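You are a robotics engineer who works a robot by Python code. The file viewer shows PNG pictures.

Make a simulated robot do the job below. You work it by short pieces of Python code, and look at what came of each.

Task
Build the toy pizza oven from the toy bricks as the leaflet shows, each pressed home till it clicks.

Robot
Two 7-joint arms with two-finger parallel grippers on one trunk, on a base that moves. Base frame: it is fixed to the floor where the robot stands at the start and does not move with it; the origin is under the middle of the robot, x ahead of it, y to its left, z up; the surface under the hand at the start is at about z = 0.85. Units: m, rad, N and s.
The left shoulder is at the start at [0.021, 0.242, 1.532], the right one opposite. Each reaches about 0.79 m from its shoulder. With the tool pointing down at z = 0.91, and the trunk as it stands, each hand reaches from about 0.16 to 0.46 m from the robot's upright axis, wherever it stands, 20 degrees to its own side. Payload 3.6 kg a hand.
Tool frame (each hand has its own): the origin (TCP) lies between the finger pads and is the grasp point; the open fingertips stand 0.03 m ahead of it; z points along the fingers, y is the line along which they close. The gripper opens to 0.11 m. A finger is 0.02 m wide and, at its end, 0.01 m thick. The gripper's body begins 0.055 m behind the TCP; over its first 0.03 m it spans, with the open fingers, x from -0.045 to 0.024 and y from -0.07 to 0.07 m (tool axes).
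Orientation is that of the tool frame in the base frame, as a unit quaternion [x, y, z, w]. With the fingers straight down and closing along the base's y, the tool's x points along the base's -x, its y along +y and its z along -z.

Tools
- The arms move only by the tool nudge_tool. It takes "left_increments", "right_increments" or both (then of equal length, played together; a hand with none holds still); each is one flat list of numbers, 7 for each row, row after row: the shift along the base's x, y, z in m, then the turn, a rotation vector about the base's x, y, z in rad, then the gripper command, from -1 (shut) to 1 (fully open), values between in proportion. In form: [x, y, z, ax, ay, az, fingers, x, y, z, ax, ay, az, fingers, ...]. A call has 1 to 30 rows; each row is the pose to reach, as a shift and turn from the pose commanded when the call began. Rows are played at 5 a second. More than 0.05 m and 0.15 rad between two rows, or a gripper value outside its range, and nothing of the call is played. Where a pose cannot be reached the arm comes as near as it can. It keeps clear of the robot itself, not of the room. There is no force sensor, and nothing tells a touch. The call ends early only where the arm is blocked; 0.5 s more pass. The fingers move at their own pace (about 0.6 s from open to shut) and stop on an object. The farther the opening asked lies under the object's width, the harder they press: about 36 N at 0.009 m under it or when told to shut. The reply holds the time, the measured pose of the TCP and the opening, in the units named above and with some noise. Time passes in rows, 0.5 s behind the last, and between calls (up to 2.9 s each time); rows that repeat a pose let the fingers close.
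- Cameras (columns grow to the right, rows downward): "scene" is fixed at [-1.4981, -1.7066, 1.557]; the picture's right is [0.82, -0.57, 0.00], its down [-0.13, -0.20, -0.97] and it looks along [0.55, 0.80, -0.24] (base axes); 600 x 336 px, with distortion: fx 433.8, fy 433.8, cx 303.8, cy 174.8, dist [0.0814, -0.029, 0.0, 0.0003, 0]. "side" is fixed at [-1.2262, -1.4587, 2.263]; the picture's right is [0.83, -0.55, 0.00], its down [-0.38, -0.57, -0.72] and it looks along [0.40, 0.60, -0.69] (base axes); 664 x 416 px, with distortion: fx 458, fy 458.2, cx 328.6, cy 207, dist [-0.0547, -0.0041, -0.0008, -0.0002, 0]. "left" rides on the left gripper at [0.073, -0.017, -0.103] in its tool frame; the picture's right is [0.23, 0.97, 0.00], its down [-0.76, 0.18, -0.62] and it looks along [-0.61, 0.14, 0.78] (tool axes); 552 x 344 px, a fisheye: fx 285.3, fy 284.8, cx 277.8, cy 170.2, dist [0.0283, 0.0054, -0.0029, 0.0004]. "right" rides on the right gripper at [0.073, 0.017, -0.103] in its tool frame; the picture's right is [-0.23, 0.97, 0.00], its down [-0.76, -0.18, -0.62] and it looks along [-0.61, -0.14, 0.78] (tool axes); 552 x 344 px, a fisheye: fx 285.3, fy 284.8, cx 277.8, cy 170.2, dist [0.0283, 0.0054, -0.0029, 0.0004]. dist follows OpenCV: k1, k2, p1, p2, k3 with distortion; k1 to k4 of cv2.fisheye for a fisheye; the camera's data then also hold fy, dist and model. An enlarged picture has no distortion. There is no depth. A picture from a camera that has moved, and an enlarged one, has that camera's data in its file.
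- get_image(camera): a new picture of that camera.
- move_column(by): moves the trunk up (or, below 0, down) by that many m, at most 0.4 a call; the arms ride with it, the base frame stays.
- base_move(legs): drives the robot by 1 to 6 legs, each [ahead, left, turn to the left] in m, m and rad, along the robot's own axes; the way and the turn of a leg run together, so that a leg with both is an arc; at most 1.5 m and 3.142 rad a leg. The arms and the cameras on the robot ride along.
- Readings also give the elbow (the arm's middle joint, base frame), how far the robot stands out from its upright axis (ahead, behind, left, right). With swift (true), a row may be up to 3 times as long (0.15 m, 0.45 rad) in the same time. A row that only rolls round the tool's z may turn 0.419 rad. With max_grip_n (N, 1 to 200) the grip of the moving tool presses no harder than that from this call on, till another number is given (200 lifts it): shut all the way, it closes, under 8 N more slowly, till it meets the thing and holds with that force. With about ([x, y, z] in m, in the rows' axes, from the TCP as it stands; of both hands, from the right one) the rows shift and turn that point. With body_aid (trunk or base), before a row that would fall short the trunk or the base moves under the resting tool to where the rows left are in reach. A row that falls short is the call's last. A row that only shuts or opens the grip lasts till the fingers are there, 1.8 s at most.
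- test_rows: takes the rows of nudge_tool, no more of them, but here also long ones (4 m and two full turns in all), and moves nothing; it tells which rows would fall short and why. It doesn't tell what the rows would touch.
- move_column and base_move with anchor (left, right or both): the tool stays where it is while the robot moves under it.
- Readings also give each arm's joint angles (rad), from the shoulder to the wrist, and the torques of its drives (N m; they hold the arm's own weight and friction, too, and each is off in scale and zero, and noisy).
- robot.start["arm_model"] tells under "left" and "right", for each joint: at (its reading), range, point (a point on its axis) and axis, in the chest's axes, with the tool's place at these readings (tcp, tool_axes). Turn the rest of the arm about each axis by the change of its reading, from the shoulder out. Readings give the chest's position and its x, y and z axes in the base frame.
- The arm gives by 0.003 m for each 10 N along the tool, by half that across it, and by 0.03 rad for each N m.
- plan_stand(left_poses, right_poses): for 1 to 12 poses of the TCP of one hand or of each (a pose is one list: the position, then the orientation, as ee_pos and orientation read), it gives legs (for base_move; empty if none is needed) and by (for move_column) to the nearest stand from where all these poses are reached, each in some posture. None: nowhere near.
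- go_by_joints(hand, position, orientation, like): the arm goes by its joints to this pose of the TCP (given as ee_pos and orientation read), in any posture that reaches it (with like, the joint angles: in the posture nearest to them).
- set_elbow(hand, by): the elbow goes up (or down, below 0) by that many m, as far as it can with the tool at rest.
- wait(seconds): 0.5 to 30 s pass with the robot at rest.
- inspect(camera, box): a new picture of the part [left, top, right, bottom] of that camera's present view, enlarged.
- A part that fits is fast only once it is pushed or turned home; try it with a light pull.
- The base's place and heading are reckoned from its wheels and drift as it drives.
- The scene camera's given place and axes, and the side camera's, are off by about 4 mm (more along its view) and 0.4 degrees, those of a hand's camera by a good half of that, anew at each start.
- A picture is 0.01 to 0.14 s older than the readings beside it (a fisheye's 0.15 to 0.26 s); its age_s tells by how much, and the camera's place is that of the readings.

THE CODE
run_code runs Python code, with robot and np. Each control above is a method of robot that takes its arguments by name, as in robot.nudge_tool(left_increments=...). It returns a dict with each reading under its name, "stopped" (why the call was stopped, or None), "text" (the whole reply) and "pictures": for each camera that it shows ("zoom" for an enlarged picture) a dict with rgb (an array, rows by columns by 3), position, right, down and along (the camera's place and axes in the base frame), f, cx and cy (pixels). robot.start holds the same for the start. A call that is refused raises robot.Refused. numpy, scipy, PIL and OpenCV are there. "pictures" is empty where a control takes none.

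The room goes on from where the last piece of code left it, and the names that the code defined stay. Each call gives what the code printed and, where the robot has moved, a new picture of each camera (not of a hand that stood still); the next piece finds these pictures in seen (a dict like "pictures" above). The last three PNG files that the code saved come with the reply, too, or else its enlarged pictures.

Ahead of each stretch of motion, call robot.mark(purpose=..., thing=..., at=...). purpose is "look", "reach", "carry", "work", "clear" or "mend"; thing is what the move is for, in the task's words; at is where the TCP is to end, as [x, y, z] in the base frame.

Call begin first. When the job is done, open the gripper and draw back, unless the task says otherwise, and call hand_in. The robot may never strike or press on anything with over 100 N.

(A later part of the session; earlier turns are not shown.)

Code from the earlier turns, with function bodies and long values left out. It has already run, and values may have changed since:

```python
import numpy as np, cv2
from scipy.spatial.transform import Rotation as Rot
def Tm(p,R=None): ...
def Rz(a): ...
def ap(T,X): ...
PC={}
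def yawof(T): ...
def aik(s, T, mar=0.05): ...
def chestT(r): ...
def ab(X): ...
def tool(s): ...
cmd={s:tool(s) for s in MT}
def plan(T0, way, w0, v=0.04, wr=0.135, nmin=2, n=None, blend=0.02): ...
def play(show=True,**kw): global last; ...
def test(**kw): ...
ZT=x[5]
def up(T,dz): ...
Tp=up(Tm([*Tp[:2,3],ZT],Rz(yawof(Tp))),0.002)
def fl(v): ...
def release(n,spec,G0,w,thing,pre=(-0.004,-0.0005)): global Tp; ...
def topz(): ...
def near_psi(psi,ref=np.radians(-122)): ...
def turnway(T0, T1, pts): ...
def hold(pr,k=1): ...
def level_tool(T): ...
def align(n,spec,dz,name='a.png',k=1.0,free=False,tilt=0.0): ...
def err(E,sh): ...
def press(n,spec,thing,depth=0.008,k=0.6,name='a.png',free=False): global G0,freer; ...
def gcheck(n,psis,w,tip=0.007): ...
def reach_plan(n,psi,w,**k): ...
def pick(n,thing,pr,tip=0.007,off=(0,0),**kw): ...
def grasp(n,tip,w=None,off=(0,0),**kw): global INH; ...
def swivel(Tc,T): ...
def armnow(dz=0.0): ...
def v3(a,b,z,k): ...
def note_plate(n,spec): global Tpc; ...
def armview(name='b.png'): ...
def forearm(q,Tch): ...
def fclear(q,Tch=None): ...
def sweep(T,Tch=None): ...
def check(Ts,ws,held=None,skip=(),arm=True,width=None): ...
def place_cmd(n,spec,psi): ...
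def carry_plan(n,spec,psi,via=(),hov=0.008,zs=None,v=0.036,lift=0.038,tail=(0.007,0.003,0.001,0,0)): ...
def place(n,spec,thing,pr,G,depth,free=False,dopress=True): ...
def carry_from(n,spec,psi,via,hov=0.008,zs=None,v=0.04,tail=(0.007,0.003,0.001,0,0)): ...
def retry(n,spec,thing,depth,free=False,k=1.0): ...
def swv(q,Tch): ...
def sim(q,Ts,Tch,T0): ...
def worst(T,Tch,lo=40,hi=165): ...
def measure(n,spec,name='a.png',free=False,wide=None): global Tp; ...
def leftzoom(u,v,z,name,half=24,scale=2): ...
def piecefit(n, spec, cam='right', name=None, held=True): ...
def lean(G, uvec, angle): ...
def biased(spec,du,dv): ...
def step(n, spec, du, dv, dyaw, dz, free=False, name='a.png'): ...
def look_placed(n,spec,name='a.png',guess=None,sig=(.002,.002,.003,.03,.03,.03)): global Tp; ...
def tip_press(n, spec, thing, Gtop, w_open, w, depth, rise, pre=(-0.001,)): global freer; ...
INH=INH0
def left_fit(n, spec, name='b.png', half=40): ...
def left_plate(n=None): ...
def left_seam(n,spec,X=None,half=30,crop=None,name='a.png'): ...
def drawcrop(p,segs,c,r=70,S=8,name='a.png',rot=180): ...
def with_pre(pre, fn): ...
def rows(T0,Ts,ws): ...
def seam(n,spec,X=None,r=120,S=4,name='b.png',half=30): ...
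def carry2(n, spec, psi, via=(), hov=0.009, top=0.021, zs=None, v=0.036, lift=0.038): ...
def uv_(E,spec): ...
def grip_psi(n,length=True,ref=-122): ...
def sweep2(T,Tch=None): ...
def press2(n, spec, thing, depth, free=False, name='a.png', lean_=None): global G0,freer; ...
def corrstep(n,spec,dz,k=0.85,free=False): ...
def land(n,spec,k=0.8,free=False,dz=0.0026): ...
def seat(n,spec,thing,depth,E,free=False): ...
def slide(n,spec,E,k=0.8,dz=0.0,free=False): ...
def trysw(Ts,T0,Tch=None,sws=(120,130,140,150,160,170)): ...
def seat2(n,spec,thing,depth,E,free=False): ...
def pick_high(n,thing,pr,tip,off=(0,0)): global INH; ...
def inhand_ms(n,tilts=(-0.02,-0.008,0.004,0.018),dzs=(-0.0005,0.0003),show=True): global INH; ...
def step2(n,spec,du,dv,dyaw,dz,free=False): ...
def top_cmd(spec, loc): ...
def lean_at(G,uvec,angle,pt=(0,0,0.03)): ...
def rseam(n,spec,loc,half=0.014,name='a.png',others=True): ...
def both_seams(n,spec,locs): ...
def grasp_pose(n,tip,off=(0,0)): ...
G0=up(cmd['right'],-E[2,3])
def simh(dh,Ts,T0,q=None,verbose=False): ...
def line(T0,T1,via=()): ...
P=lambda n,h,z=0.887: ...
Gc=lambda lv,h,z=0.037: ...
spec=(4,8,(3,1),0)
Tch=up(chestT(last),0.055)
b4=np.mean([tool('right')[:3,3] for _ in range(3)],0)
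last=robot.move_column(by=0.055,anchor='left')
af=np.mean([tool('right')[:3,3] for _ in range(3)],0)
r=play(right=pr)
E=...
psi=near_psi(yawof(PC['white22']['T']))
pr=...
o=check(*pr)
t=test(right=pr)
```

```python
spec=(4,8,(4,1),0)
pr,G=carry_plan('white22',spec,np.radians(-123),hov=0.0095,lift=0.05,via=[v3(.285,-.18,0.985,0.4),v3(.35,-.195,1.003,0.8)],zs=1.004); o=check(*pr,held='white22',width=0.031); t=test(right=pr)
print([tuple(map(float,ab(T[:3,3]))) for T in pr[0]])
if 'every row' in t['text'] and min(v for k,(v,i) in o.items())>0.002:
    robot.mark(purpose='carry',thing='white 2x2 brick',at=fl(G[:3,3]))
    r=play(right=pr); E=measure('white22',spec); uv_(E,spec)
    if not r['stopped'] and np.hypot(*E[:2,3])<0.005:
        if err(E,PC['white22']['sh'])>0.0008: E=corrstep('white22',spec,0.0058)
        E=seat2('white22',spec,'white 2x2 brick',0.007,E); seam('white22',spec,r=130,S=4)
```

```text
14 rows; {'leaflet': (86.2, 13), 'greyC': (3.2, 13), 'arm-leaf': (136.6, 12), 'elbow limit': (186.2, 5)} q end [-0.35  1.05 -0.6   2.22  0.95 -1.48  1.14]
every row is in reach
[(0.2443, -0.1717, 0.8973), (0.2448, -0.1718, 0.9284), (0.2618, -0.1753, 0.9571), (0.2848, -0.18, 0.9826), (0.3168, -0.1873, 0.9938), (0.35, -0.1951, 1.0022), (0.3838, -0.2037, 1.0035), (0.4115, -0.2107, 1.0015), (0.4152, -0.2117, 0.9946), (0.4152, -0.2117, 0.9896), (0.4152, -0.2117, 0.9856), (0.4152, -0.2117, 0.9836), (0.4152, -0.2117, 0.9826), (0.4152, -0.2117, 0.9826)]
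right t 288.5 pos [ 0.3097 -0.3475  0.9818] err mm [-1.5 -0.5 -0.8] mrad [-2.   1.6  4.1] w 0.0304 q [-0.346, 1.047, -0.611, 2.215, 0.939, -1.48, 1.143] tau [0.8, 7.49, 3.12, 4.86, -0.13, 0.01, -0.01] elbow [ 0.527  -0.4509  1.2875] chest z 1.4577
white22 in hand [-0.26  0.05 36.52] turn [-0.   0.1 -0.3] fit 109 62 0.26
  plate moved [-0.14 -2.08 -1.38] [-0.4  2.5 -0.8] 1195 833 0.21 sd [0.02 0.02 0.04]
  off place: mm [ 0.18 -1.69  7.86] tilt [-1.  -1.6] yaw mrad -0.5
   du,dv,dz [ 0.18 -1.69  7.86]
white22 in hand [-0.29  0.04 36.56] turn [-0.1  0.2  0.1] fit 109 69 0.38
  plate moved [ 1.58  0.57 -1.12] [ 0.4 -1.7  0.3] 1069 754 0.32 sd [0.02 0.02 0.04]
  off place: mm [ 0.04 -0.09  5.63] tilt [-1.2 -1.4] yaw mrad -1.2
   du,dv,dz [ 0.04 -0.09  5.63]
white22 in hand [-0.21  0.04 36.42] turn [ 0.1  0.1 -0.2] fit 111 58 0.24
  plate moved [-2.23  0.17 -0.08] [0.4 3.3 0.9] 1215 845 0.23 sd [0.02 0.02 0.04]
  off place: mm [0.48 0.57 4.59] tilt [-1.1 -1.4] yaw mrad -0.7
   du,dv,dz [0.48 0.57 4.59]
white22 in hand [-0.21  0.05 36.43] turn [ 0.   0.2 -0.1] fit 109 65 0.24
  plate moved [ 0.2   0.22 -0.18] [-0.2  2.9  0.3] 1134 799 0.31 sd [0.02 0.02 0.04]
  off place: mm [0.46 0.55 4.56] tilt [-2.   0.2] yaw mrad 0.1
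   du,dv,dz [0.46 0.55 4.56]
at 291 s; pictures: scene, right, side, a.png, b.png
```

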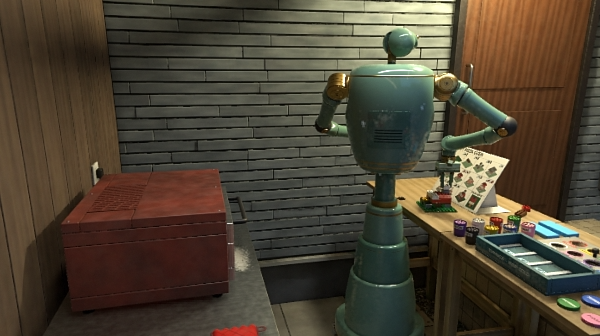

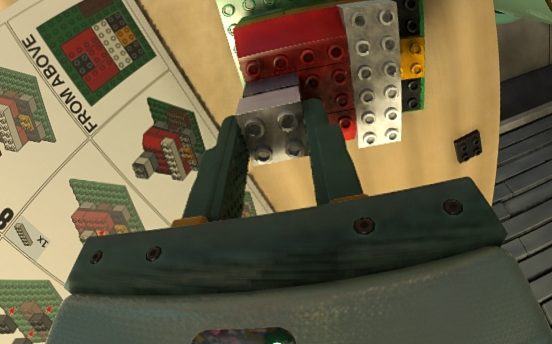

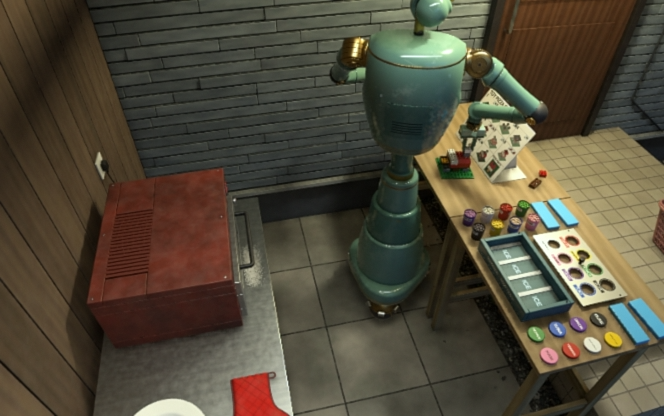

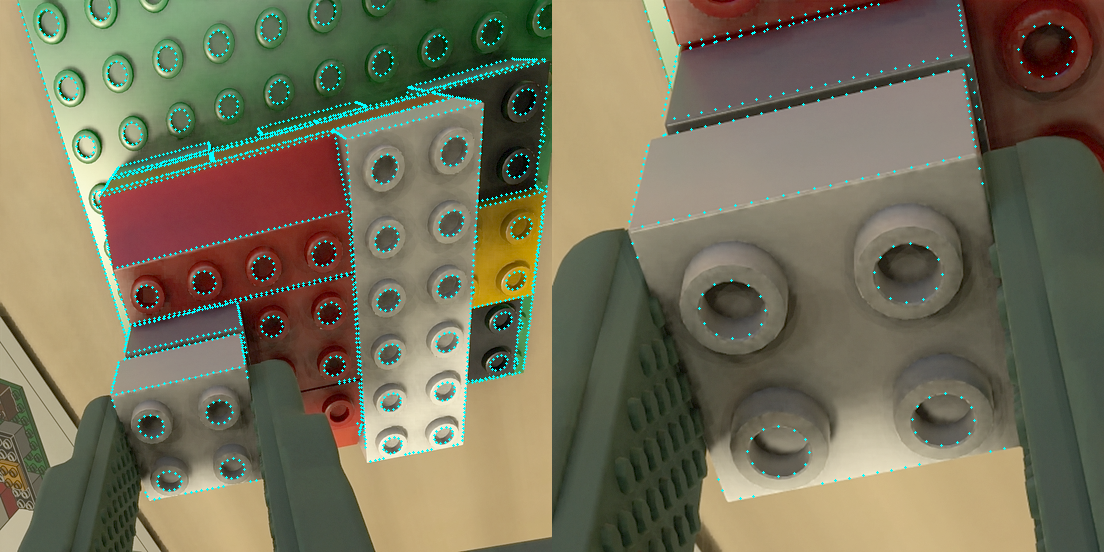

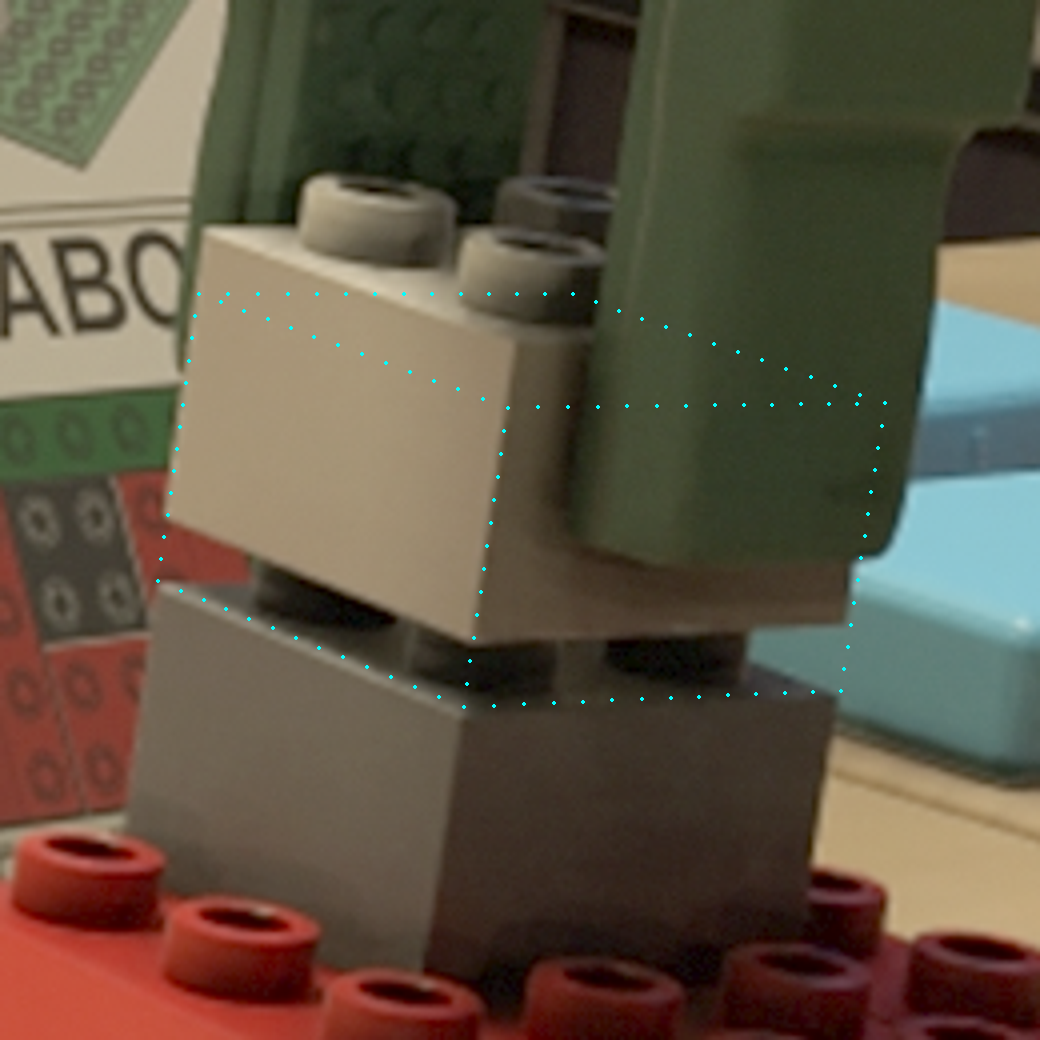

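```python
G=cmd['right'].copy(); G[:3,3]+=Rz(yawof(Tp))@[-0.00025,-0.0003,0]
play(show=False,right=([up(G,0.0017),up(G,0.001),up(G,0.0002),up(G,0.0002)],[0.0]*4)); E=measure('white22',spec); uv_(E,spec)
if err(E,PC['white22']['sh'])<0.0005 and E[2,3]<0.0046: E=press2('white22',spec,'white 2x2 brick',0.0062); uv_(E,spec); seam('white22',spec,r=130,S=4)
```

```text
white22 in hand [-0.25  0.05 36.48] turn [-0.   0.1 -0.1] fit 111 62 0.37
  plate moved [ 0.71 -0.15 -0.81] [-1.9 -1.1 -1.5] 1094 747 0.34 sd [0.02 0.02 0.04]
  off place: mm [-0.06 -0.3   3.6 ] tilt [-0.6 -2.2] yaw mrad -0.9
   du,dv,dz [-0.06 -0.3   3.6 ]
  force [  1.2   1.6 -12.9] None
white22 in hand [-0.25  0.04 36.48] turn [ 0.   0.1 -0.3] fit 111 57 0.26
  plate moved [0.66 0.17 0.02] [ 0.6 -0.1  1. ] 1061 757 0.35 sd [0.02 0.02 0.04]
  off place: mm [-0.1  -0.32  0.31] tilt [-2.4 -3.5] yaw mrad 0.2
   du,dv,dz [-0.1  -0.32  0.31]
at 293 s; pictures: scene, right, side, a.png, b.png
```

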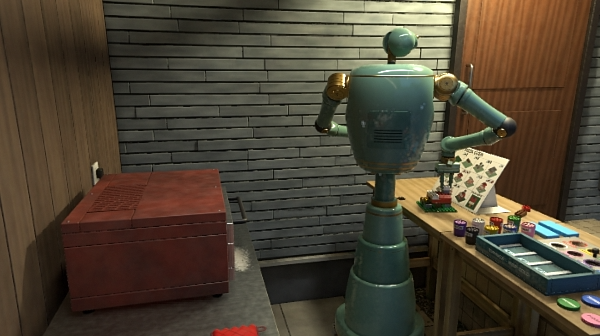

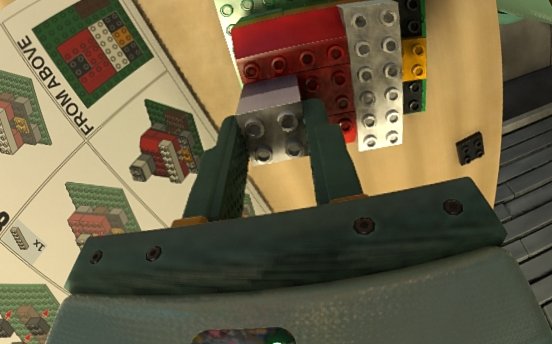

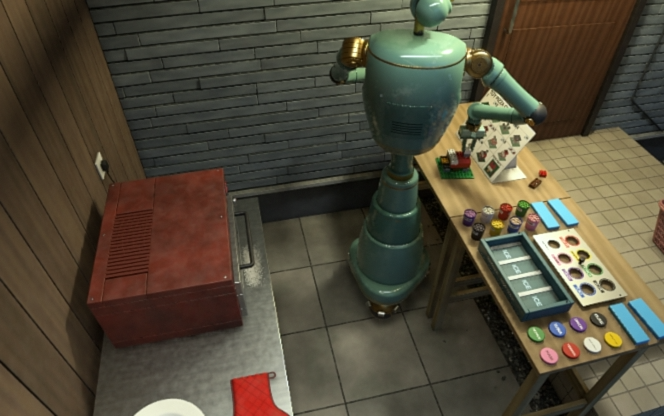

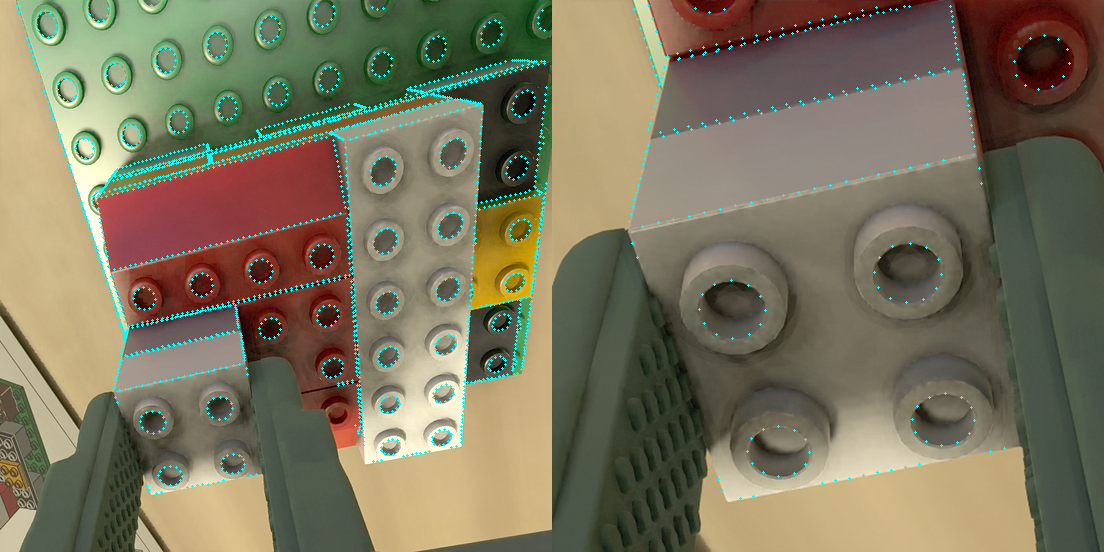

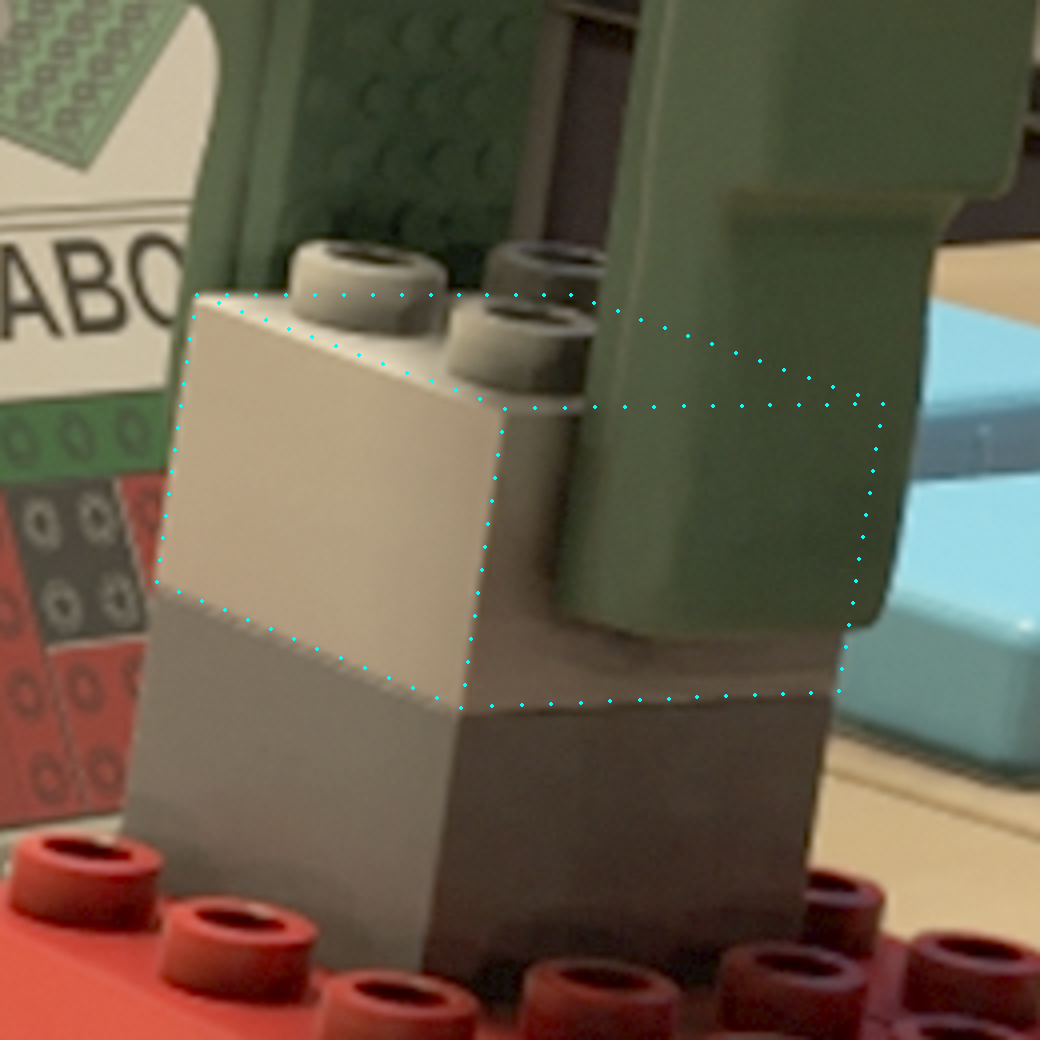

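```python
note_plate('white22',spec); release('white22',spec,G0,0.044,'white 2x2 brick',pre=(-0.002,0.0))
psi=near_psi(yawof(PC['blackS']['T'])); print(np.degrees(psi),topz()); gcheck('blackS',[psi],0.044,0.002)
pr=with_pre([(up(cmd['right'],0.012),0.044)],lambda:reach_plan('blackS',psi,0.044,v=0.038,hov=0.026,via=[v3(.365,-.165,1.0,0.35),v3(.29,-.095,0.96,0.8)])); o=check(*pr); t=test(right=pr)
print([tuple(map(float,ab(T[:3,3]))) for T in pr[0]])
if 'every row' in t['text'] and min(v for k,(v,i) in o.items())>0.002:
    ok=pick('blackS','black 2x2 plate',pr,0.0021); print(ok,last['stopped'])
```

```text
plate in command frame [ 0.2635 -0.3333  0.8478] -123.58 seen [ 0.263  -0.3341  0.8493] -123.35
-103.52771573589422 0.9623334368480884
-104 3 rows; {'leaflet': (179.9, 2)} q end 
11 rows; {'leaflet': (79.2, 0), 'white22': (5.7, 1), 'greyC': (10.1, 0), 'arm-leaf': (122.3, 3), 'elbow limit': (231.8, 2)} q end [ 0.12  0.34 -0.99  1.68  0.81 -1.75  0.96]
every row is in reach
[(0.4161, -0.2111, 0.9858), (0.4151, -0.2101, 0.996), (0.3965, -0.1934, 1.0027), (0.3688, -0.1683, 0.9997), (0.3425, -0.144, 0.988), (0.3167, -0.1199, 0.9742), (0.2913, -0.096, 0.9597), (0.2701, -0.0739, 0.9384), (0.2555, -0.0584, 0.916), (0.2544, -0.0572, 0.9053), (0.2544, -0.0572, 0.9053)]
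right t 296.5 pos [ 0.2156 -0.1447  0.9069] err mm [-1.2  0.2  1.6] mrad [-1.9 -2.1 -0.5] w 0.0446 q [0.115, 0.342, -0.993, 1.686, 0.813, -1.754, 0.972] tau [4.7, -1.04, 2.11, 5.59, -0.06, -0.01, -0.01] elbow [ 0.3972 -0.3027  1.1556] chest z 1.4565
blackS at [ 0.2179 -0.1393  0.8499] -103.67 moved [1.1 5.6 0.6] -0.14 tilt [-1.5 -1.2] fit 124 93 0.37
right t 298.5 pos [ 0.2184 -0.1382  0.8809] err mm [-0.5  1.3 -0.6] mrad [-2.4 -1.5  0.8] w 0.0306 q [0.14, 0.311, -1.011, 1.564, 0.771, -1.644, 0.913] tau [5.01, -1.56, 2.04, 5.64, -0.08, -0.05, 0.01] elbow [ 0.3913 -0.2889  1.1565] chest z 1.4565
blackS in hand [ 1.52  0.04 32.23] turn [-0.  -0.   0.4] fit 97 51 0.26
True None
at 299 s; pictures: scene, right, side, a.png, b.png
```

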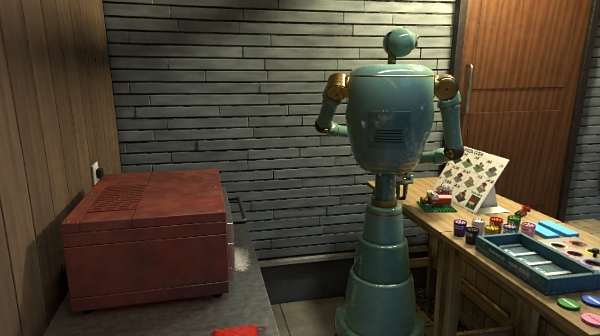

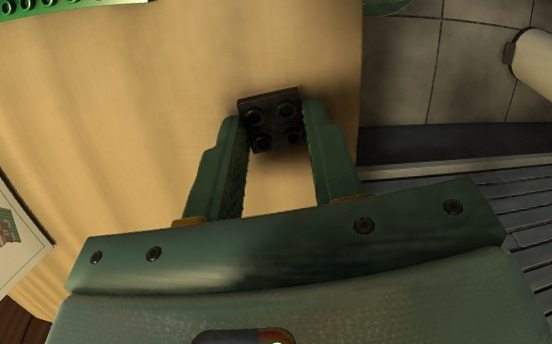

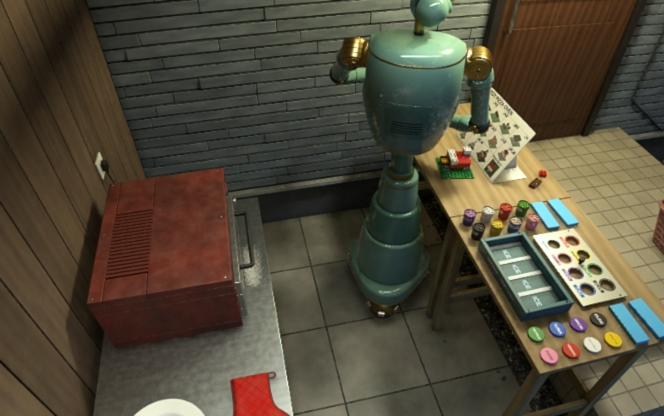

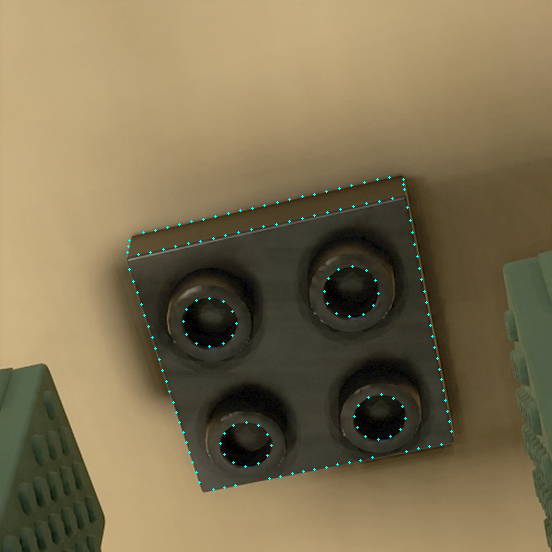

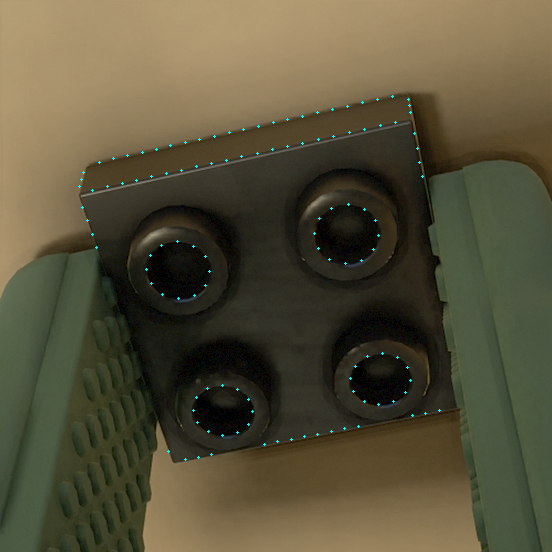

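```python
spec=(4,8,(5,1),0)
def slide2(n,spec,E,free=False):
    d=Rz(np.radians(spec[3]))@E[:3,3]; G=cmd['right'].copy(); G[:3,3]+=Rz(yawof(Tp))@[-1.1*d[0],-1.1*d[1],0]
    y=((yawof(E)+np.pi/4)%(np.pi/2)-np.pi/4); c=ap(G,INH[:3,3]); G=Tm(c,Rz(-0.6*y))@Tm(-c)@G
    play(show=False,right=([up(G,0.0014),up(G,0.0008),G,G],[0.0]*4)); E=measure(n,spec,free=free); uv_(E,spec); return E
def seat3(n,spec,thing,depth,E,free=False):
    sh=PC[n]['sh']
    if err(E,sh)>0.0016: return E
    E=land(n,spec,k=0.6,free=free)
    if E[2,3]>0.0039 and 0.00045<err(E,sh)<0.0014: E=slide2(n,spec,E,free=free)
    if err(E,sh)<0.00055 and E[2,3]<0.0047: E=press2(n,spec,thing,depth,free=free); uv_(E,spec)
    return E
pr,G=carry_plan('blackS',spec,np.radians(-123),hov=0.0095,lift=0.05,via=[v3(.30,-.10,0.985,0.35),v3(.365,-.163,1.016,0.75)],zs=1.019); o=check(*pr,held='blackS',width=0.031); t=test(right=pr)
print([tuple(map(float,ab(T[:3,3]))) for T in pr[0]])
if 'every row' in t['text'] and min(v for k,(v,i) in o.items())>0.002:
    robot.mark(purpose='carry',thing='black 2x2 plate',at=fl(G[:3,3]))
    r=play(right=pr); E=measure('blackS',spec,free=True); uv_(E,spec); left_fit('blackS',spec,name='b.png')
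```

```text
16 rows; {'leaflet': (93.0, 15), 'arm-leaf': (125.6, 7), 'elbow limit': (186.0, 8), 'white22': (3.9, 15)} q end [-0.39  1.04 -0.52  2.26  0.99 -1.54  1.14]
every row is in reach
[(0.2545, -0.0513, 0.8918), (0.2547, -0.0515, 0.921), (0.2665, -0.0641, 0.9456), (0.2839, -0.0828, 0.9661), (0.3021, -0.102, 0.9853), (0.3243, -0.1236, 0.9966), (0.3468, -0.1453, 1.0073), (0.3697, -0.1672, 1.016), (0.3942, -0.1893, 1.0177), (0.4139, -0.207, 1.0163), (0.4165, -0.2093, 1.0103), (0.4165, -0.2093, 1.0053), (0.4165, -0.2093, 1.0013), (0.4165, -0.2093, 0.9993), (0.4165, -0.2093, 0.9983), (0.4165, -0.2093, 0.9983)]
right t 301.8 pos [ 0.3125 -0.345   0.9978] err mm [-0.7  0.2 -0.5] mrad [-0.3  2.6  3.4] w 0.0306 q [-0.394, 1.049, -0.522, 2.264, 0.99, -1.532, 1.134] tau [1.41, 6.69, 3.01, 4.87, -0.12, -0.04, 0.01] elbow [ 0.5275 -0.4549  1.2909] chest z 1.4565
blackS in hand [ 1.3  -0.03 32.54] turn [-0.  -6.   0.2] fit 97 55 0.22
  plate moved [-1.11  1.06 -1.46] [-2.6 -0.   0.3] 1201 837 0.26 sd [0.02 0.02 0.04]
  off place: mm [-0.18  1.    8.61] tilt [6.4 3.4] yaw mrad -0.9
   du,dv,dz [-0.18  1.    8.61]
left view: rest 2249 1131 piece 67 23 [0.19 0.48 0.13 8.3  7.04 6.78]
  mm [-0.05  0.83  8.67] tilt [12.9 26.4]
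at 302 s; pictures: scene, right, side, a.png, b.png
```

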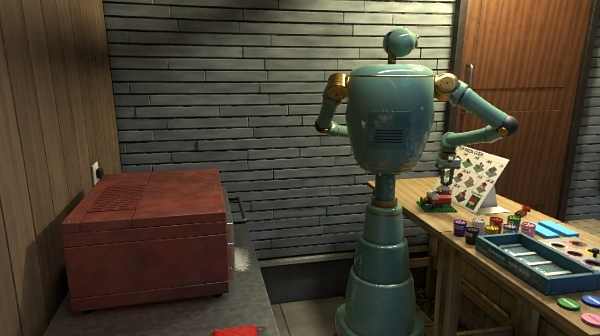

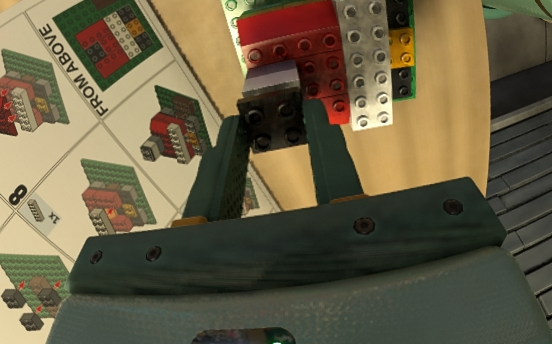

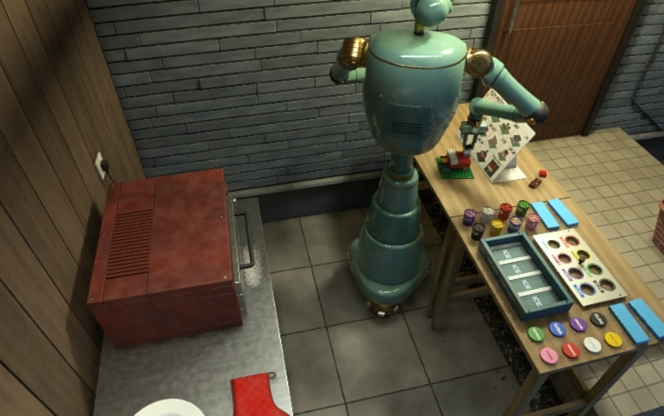

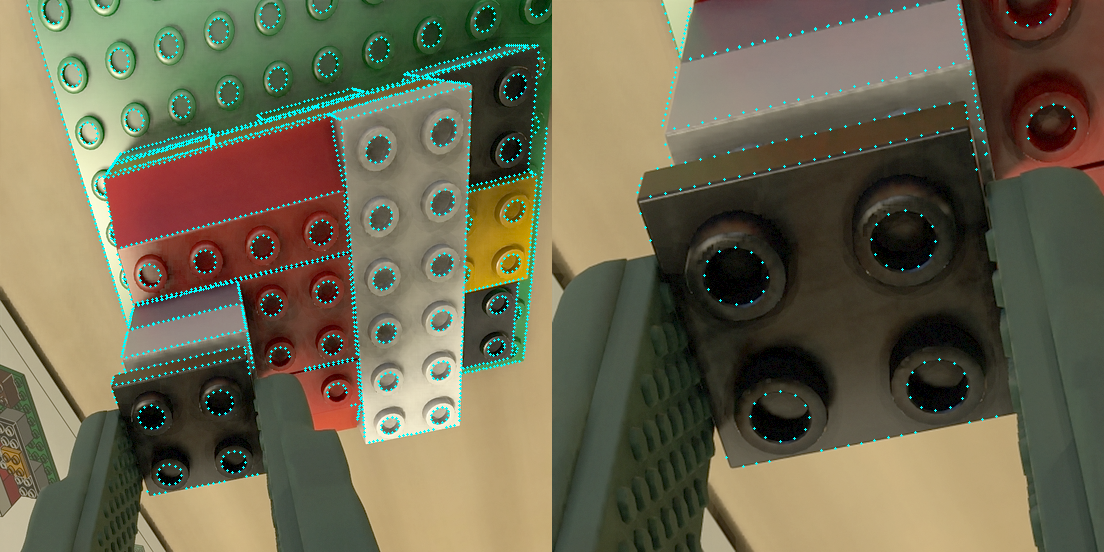

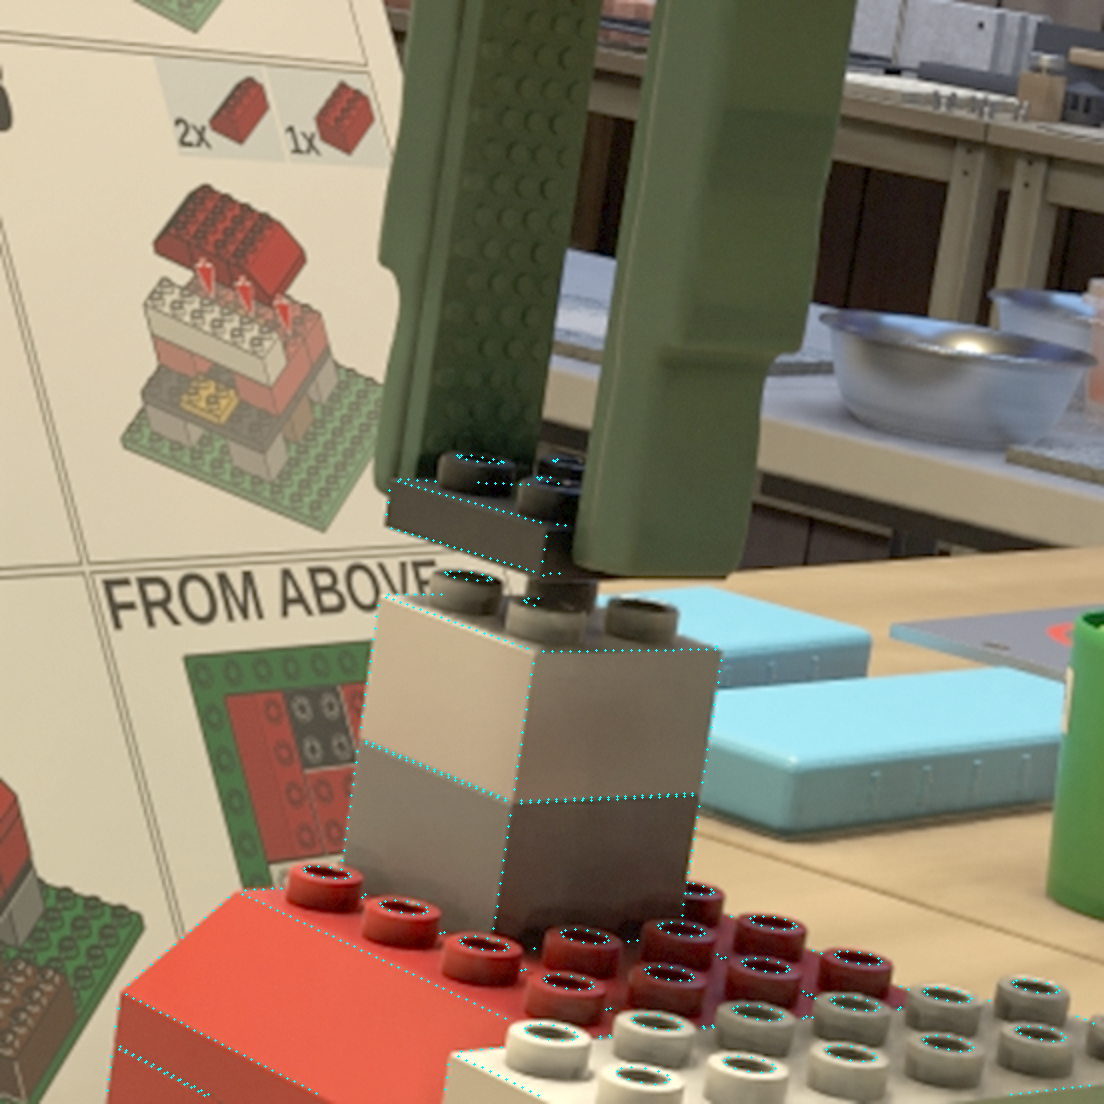

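```python
bs=biased(spec,-0.1,-0.2); sh=PC['blackS']['sh']
E=land('blackS',bs,k=0.85)
if E[2,3]>0.0040 and 0.00045<err(E,sh)<0.0014: E=slide2('blackS',bs,E)
if err(E,sh)<0.00055 and E[2,3]<0.0047: E=press2('blackS',bs,'black 2x2 plate',0.0072); uv_(E,spec)
seam('blackS',spec,r=130,S=4)
```

```text
blackS in hand [ 1.4  -0.02 32.44] turn [ 0.  -0.2  0.2] fit 97 45 0.33
  plate moved [ 0.91 -0.52  0.07] [-2.3  0.2  0.6] 1314 881 0.22 sd [0.02 0.02 0.04]
  off place: mm [-0.09 -0.06  3.44] tilt [1.1 2.9] yaw mrad 0.4
   du,dv,dz [-0.09 -0.06  3.44]
  force [ -1.5   3.6 -19.1] None
blackS in hand [ 1.26 -0.04 32.59] turn [-0.  -0.   0.2] fit 97 50 0.2
  plate moved [-0.12 -0.88  0.45] [-0.6 -0.   2.6] 1290 886 0.23 sd [0.02 0.02 0.04]
  off place: mm [-0.33 -0.1  -0.18] tilt [-0.4 -3.4] yaw mrad 0.9
   du,dv,dz [-0.33 -0.1  -0.18]
at 304 s; pictures: scene, right, side, a.png, b.png
```

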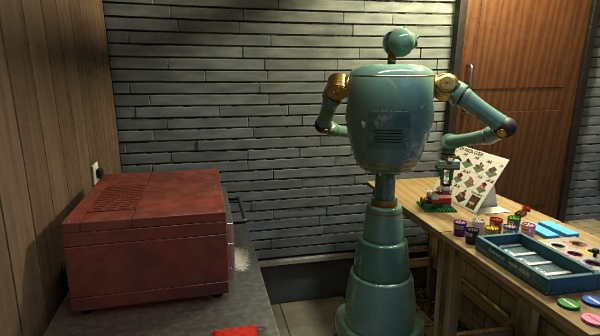

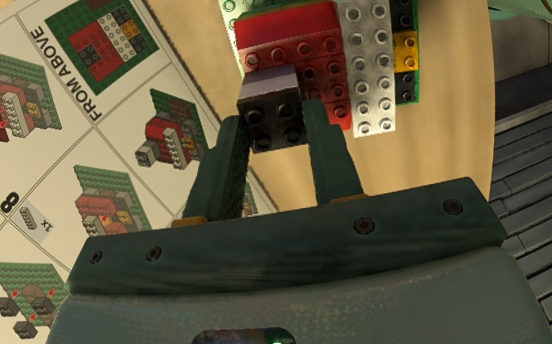

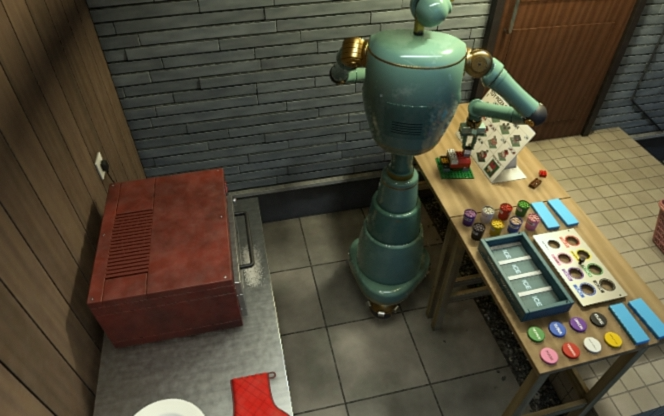

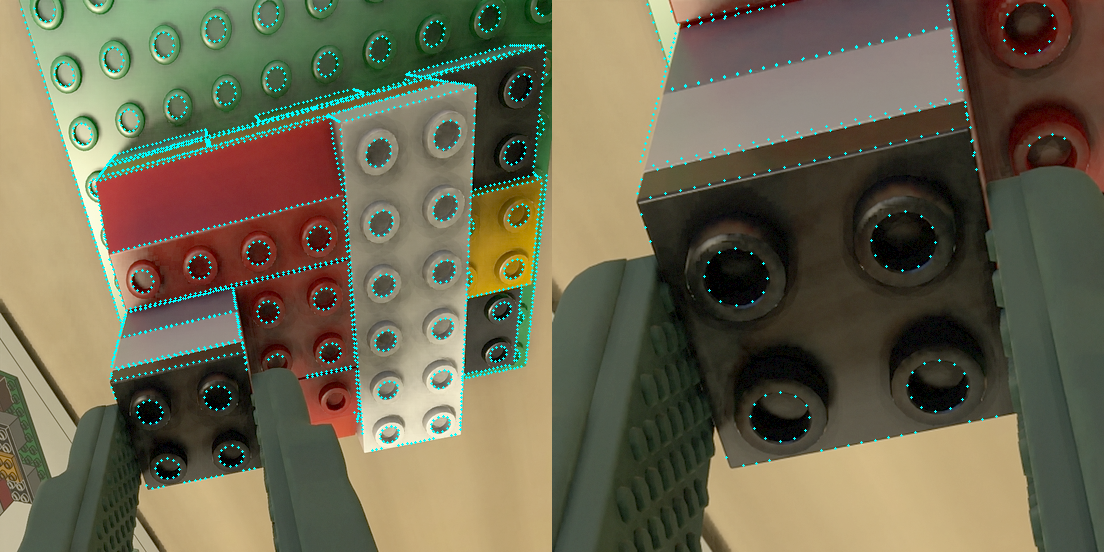

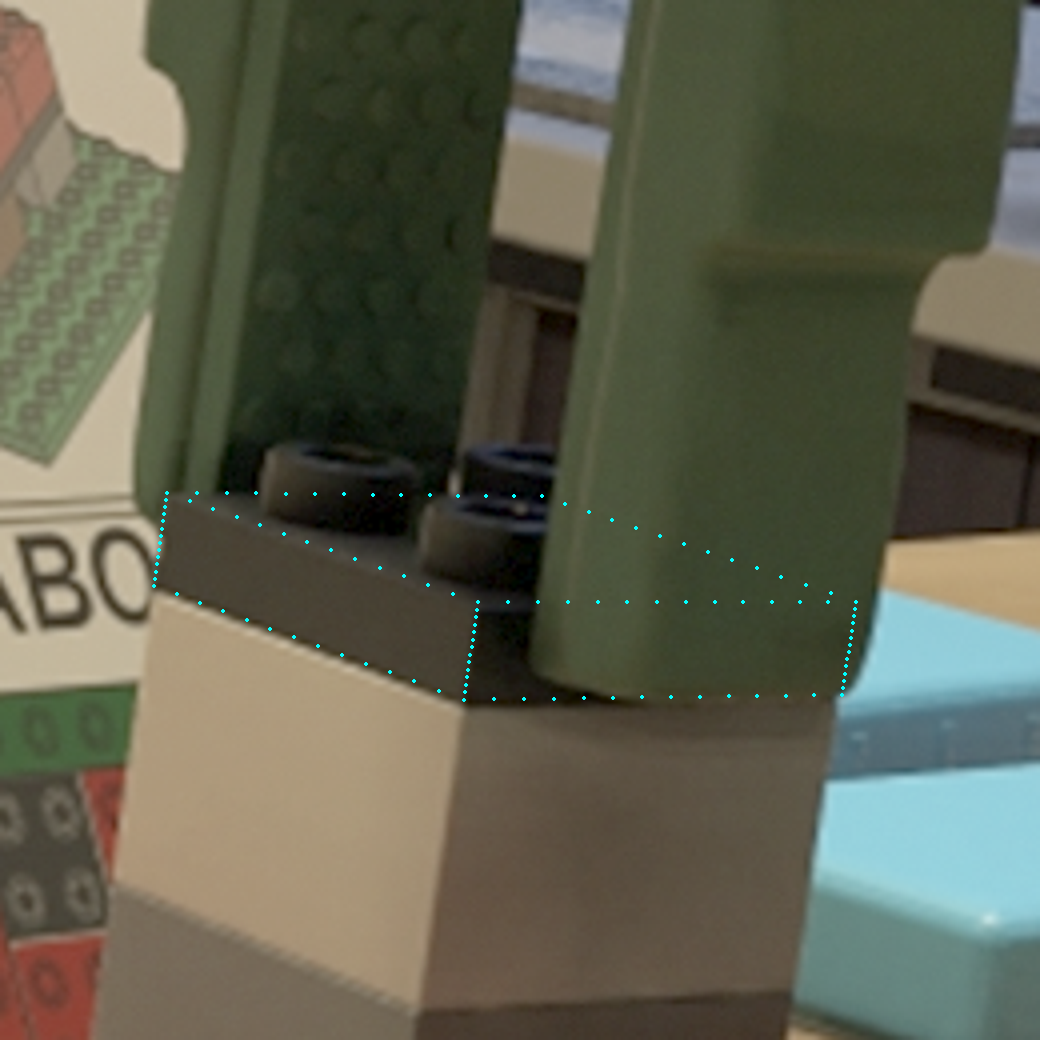

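```python
note_plate('blackS',spec); release('blackS',spec,G0,0.044,'black 2x2 plate',pre=(-0.003,0.0))
psi=grip_psi('brown24',True,ref=-100); print(np.degrees(psi),topz()); gcheck('brown24',[psi],0.076)
VIA=[v3(.41,-.27,1.008,0.1),v3(.425,-.42,0.97,0.35),v3(.54,-.485,0.95,0.7),v3(.66,-.47,0.94,0.95)]
pr=with_pre([(up(cmd['right'],0.012),0.044)],lambda:reach_plan('brown24',psi,0.076,v=0.042,via=VIA)); o=check(*pr); t=test(right=pr)
trysw(pr[0],cmd['right'],sws=(95,110,120,130,140,150,160)); print(last['right_elbow'])
for i in (-6,-4,-1): sweep2(pr[0][i])
sweep2(P('brown24',np.degrees(psi)))
```

```text
plate in command frame [ 0.2628 -0.3327  0.8475] -123.53 seen [ 0.2627 -0.3344  0.8498] -123.14
-82.56304418661078 0.968712213598001
-83 3 rows; {'leaflet': (48.7, 0)} q end 
17 rows; {'leaflet': (38.2, 9), 'blackS': (5.2, 0), 'white22': (7.0, 0), 'arm-leaf': (7.6, 15), 'elbow limit': (168.1, 3), 'IK': (-1000.0, 12)} q end [ 0.87  1.33 -2.54  1.27 -2.03 -0.16  2.97]
every row is in reach
97 elbow z 1.284 False clear 8 q0min -1.12 [96, 55, -7, -15, -9, -7] [ 0.87  1.33 -2.54  1.27 -2.03 -0.16  2.97]
112 elbow z 1.253 False clear 8 q0min -1.12 [112, 76, -7, -15, -9, -7] [ 0.87  1.33 -2.54  1.27 -2.03 -0.16  2.97]
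122 elbow z 1.234 True clear 18 q0min -1.12 [122, 89, 84, 81, 88, 96] [-0.61  0.73  0.46  1.16  1.38 -1.23 -1.29]
132 elbow z 1.217 True clear 18 q0min -1.12 [132, 100, 84, 81, 88, 96] [-0.61  0.73  0.46  1.16  1.38 -1.23 -1.29]
142 elbow z 1.203 True clear 18 q0min -1.12 [143, 110, 84, 81, 88, 96] [-0.61  0.73  0.46  1.16  1.38 -1.23 -1.29]
152 elbow z 1.191 True clear 18 q0min -1.12 [153, 120, 84, 81, 88, 96] [-0.61  0.73  0.46  1.16  1.38 -1.23 -1.29]
162 elbow z 1.183 True clear 18 q0min -1.12 [163, 131, 84, 81, 88, 96] [-0.61  0.73  0.46  1.16  1.38 -1.23 -1.29]
[0.322, -0.6106, 1.2838]
[ 0.6026 -0.4772  0.9448] [(-176, 62), (-161, 62), (-146, 61), (-131, 53), (74, 63), (89, 63), (104, 63), (119, 62), (134, 62), (149, 62), (164, 62), (179, 62)]
[ 0.6729 -0.4487  0.9362] [(-175, 27), (-160, 17), (-145, 9), (-130, 4), (50, 33), (65, 33), (80, 33), (95, 33), (110, 33), (125, 33), (140, 33), (155, 33), (170, 33)]
[ 0.6897 -0.4208  0.9153] [(-178, 0), (-163, -10), (-148, -19), (-133, -23), (42, 18), (57, 18), (72, 18), (87, 18), (102, 18), (117, 18), (132, 18), (147, 18), (162, 12), (177, 3)]
[ 0.6897 -0.4208  0.887 ] [(-175, -5), (-160, -15), (-145, -24), (-130, -31), (49, 26), (64, 26), (79, 26), (94, 26), (110, 26), (125, 26), (140, 21), (155, 14), (170, 5)]
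at 305 s; pictures: scene, right, side
```

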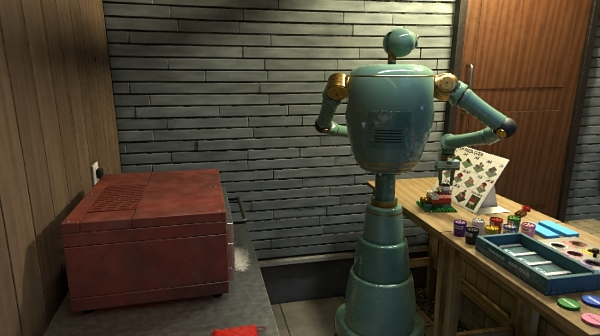

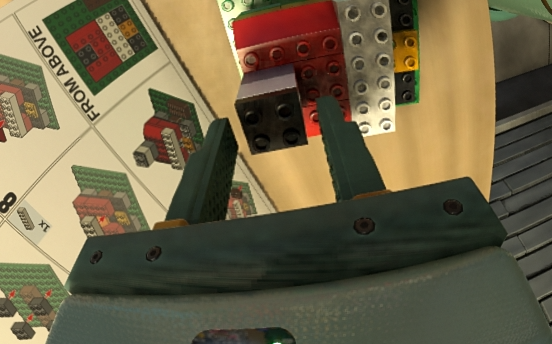

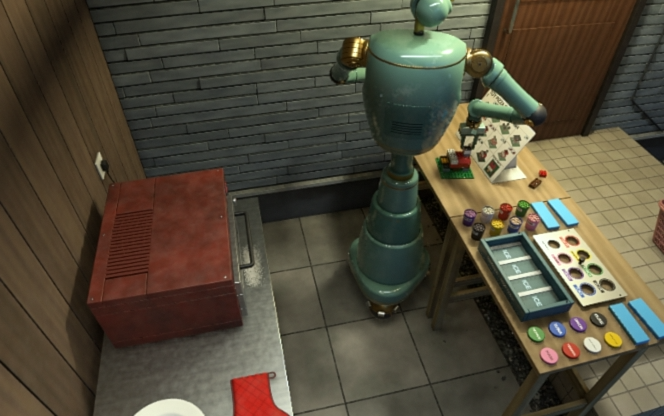

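```python
def tiltT(T,ang):
    # lean about the closing axis through the fingertips, the wrist going toward the camera side
    c=Tm([0,0,0.03]); return T@c@Tm([0,0,0],Rot.from_rotvec([0,-ang,0]).as_matrix())@np.linalg.inv(c)
for ang in(0,0.06,0.1,0.14):
    for z in(0.887,0.915):
        T=tiltT(P('brown24',np.degrees(psi),z),ang); print(ang,'wrist',ab(ap(T,[0,0,-0.25])),end=' '); sweep2(T)
```

```text
0 wrist [ 0.6897 -0.4208  1.137 ] [ 0.6897 -0.4208  0.887 ] [(-175, -5), (-160, -15), (-145, -24), (-130, -31), (49, 26), (64, 26), (79, 26), (94, 26), (110, 26), (125, 26), (140, 21), (155, 14), (170, 5)]
0 wrist [ 0.6897 -0.4208  1.165 ] [ 0.6897 -0.4208  0.915 ] [(-178, 0), (-163, -10), (-148, -19), (-133, -24), (42, 18), (57, 18), (72, 18), (87, 18), (102, 18), (117, 18), (132, 18), (147, 18), (162, 12), (177, 3)]
0.06 wrist [ 0.6977 -0.4355  1.1365] [ 0.6905 -0.4223  0.8869] [(-177, 4), (-162, -6), (-147, -16), (-132, -23), (43, 38), (58, 38), (73, 38), (88, 38), (103, 38), (118, 38), (133, 34), (148, 26), (163, 18), (178, 8)]
0.06 wrist [ 0.6977 -0.4355  1.1645] [ 0.6905 -0.4223  0.9149] [(-180, 9), (-165, -2), (-150, -12), (-135, -18), (45, 31), (60, 31), (75, 31), (90, 31), (105, 31), (120, 31), (135, 31), (150, 27), (165, 19)]
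0.1 wrist [ 0.703  -0.4453  1.1356] [ 0.6911 -0.4234  0.8869] [(-179, 10), (-164, 0), (-149, -10), (-134, -18), (41, 46), (56, 46), (71, 46), (86, 46), (101, 46), (116, 45), (131, 40), (146, 33), (161, 24), (176, 14)]
0.1 wrist [ 0.703  -0.4453  1.1636] [ 0.6911 -0.4234  0.9149] [(-176, 11), (-161, 0), (-146, -10), (-131, -14), (44, 40), (59, 39), (74, 39), (89, 39), (104, 39), (119, 39), (134, 39), (149, 34), (164, 25), (179, 14)]
0.14 wrist [ 0.7083 -0.4551  1.1343] [ 0.6917 -0.4244  0.8867] [(-180, 16), (-165, 5), (-150, -4), (-135, -13), (45, 55), (60, 55), (75, 55), (90, 55), (105, 54), (120, 50), (135, 44), (150, 36), (165, 27)]
0.14 wrist [ 0.7083 -0.4551  1.1623] [ 0.6917 -0.4244  0.9147] [(-177, 17), (-162, 5), (-147, -5), (-132, -10), (43, 48), (58, 48), (73, 48), (88, 48), (103, 48), (118, 48), (133, 48), (148, 41), (163, 31), (178, 20)]
at 305 s; pictures: none, as the robot has not moved
```

```python
ANG=0.12
robot.mark(purpose='reach',thing='brown 2x4 brick',at=fl([*PC['brown24']['T'][:2,3],ZT+0.038]))
c=cmd['right']; play(show=False,right=([up(c,0.01),up(c,0.02),up(c,0.024)],[0.044]*3)); print(last['right_elbow'])
last=robot.set_elbow(hand='right',by=-0.075); print(last['stopped'],last['t'],last['right_elbow'],swv(np.array(last['right_joint angles']),chestT(last)),np.round((tool('right')-cmd['right'])[:3,3]*1000,1))
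T0=cmd['right']; H=P('brown24',np.degrees(psi),0.9153)
A=turnway(T0,H,[v3(.415,-.265,1.011,0.1),v3(.425,-.42,0.97,0.35),v3(.54,-.485,0.95,0.7),v3(.655,-.47,0.94,0.95),(*H[:2,3],0.928,1.0)])+[H]
A=[tiltT(T,ANG*k) for T,k in zip(A,(0,0.3,0.8,1,1,1))]
Ts,ws=plan(T0,[(T,0.076) for T in A],0.044,blend=0.02,v=0.042); ws[:2]=0.044; ws[2:]=0.076; pr=hold((Ts,ws)); o=check(*pr); t=test(right=pr)
q=sim(np.array(last['right_joint angles']),pr[0],chestT(last),cmd['right'])
```

```text
[0.3373, -0.6183, 1.299]
None 307.1 [0.1983, -0.6106, 1.227] 127.86492299782306 [-0.3 -0.1  1.7]
16 rows; {'leaflet': (44.0, 8), 'arm-leaf': (43.6, 14), 'elbow limit': (159.2, 1)} q end [-0.59  0.74  0.49  1.05  1.56 -1.25 -1.47]
every row is in reach
     [ 0.4154 -0.222   1.0124] True swivel 124 clear 184 [-0.66  0.59 -0.05  2.32  1.02 -1.88  0.8 ]
     [ 0.4152 -0.2581  1.0109] True swivel 110 clear 184 [-0.83  0.62  0.02  2.35  0.95 -1.72  0.68]
     [ 0.4171 -0.2977  1.0024] True swivel 91 clear 178 [-1.    0.64  0.09  2.34  0.87 -1.51  0.52]
     [ 0.4196 -0.337   0.9921] True swivel 79 clear 170 [-1.12  0.52  0.2   2.3   0.83 -1.37  0.25]
     [ 0.4222 -0.3762  0.9818] True swivel 85 clear 163 [-1.12  0.19  0.4   2.23  0.89 -1.37 -0.22]
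     [ 0.426  -0.4147  0.9716] True swivel 84 clear 161 [-1.12  0.06  0.53  2.15  0.96 -1.32 -0.53]
     [ 0.4549 -0.4383  0.9648] True swivel 83 clear 142 [-1.12  0.13  0.6   2.04  1.07 -1.27 -0.7 ]
     [ 0.4897 -0.4583  0.9587] True swivel 82 clear 123 [-1.12  0.23  0.64  1.91  1.2  -1.21 -0.86]
     [ 0.5246 -0.4783  0.9527] True swivel 82 clear 113 [-1.1   0.33  0.67  1.76  1.33 -1.17 -1.05]
     [ 0.5623 -0.485   0.948 ] True swivel 83 clear 99 [-1.05  0.42  0.69  1.61  1.43 -1.18 -1.19]
     [ 0.6025 -0.48    0.9445] True swivel 86 clear 81 [-0.97  0.52  0.68  1.47  1.5  -1.21 -1.28]
     [ 0.6426 -0.4747  0.941 ] True swivel 90 clear 73 [-0.87  0.62  0.66  1.31  1.57 -1.25 -1.4 ]
     [ 0.6717 -0.4518  0.9346] True swivel 94 clear 58 [-0.75  0.69  0.61  1.19  1.58 -1.28 -1.43]
     [ 0.6895 -0.4266  0.9242] True swivel 97 clear 44 [-0.63  0.73  0.53  1.1   1.56 -1.28 -1.44]
     [ 0.6914 -0.4239  0.9151] True swivel 98 clear 44 [-0.58  0.73  0.51  1.05  1.54 -1.27 -1.47]
     [ 0.6914 -0.4239  0.9151] True swivel 98 clear 44 [-0.58  0.73  0.51  1.05  1.54 -1.27 -1.47]
at 307 s; pictures: scene, right, side
```

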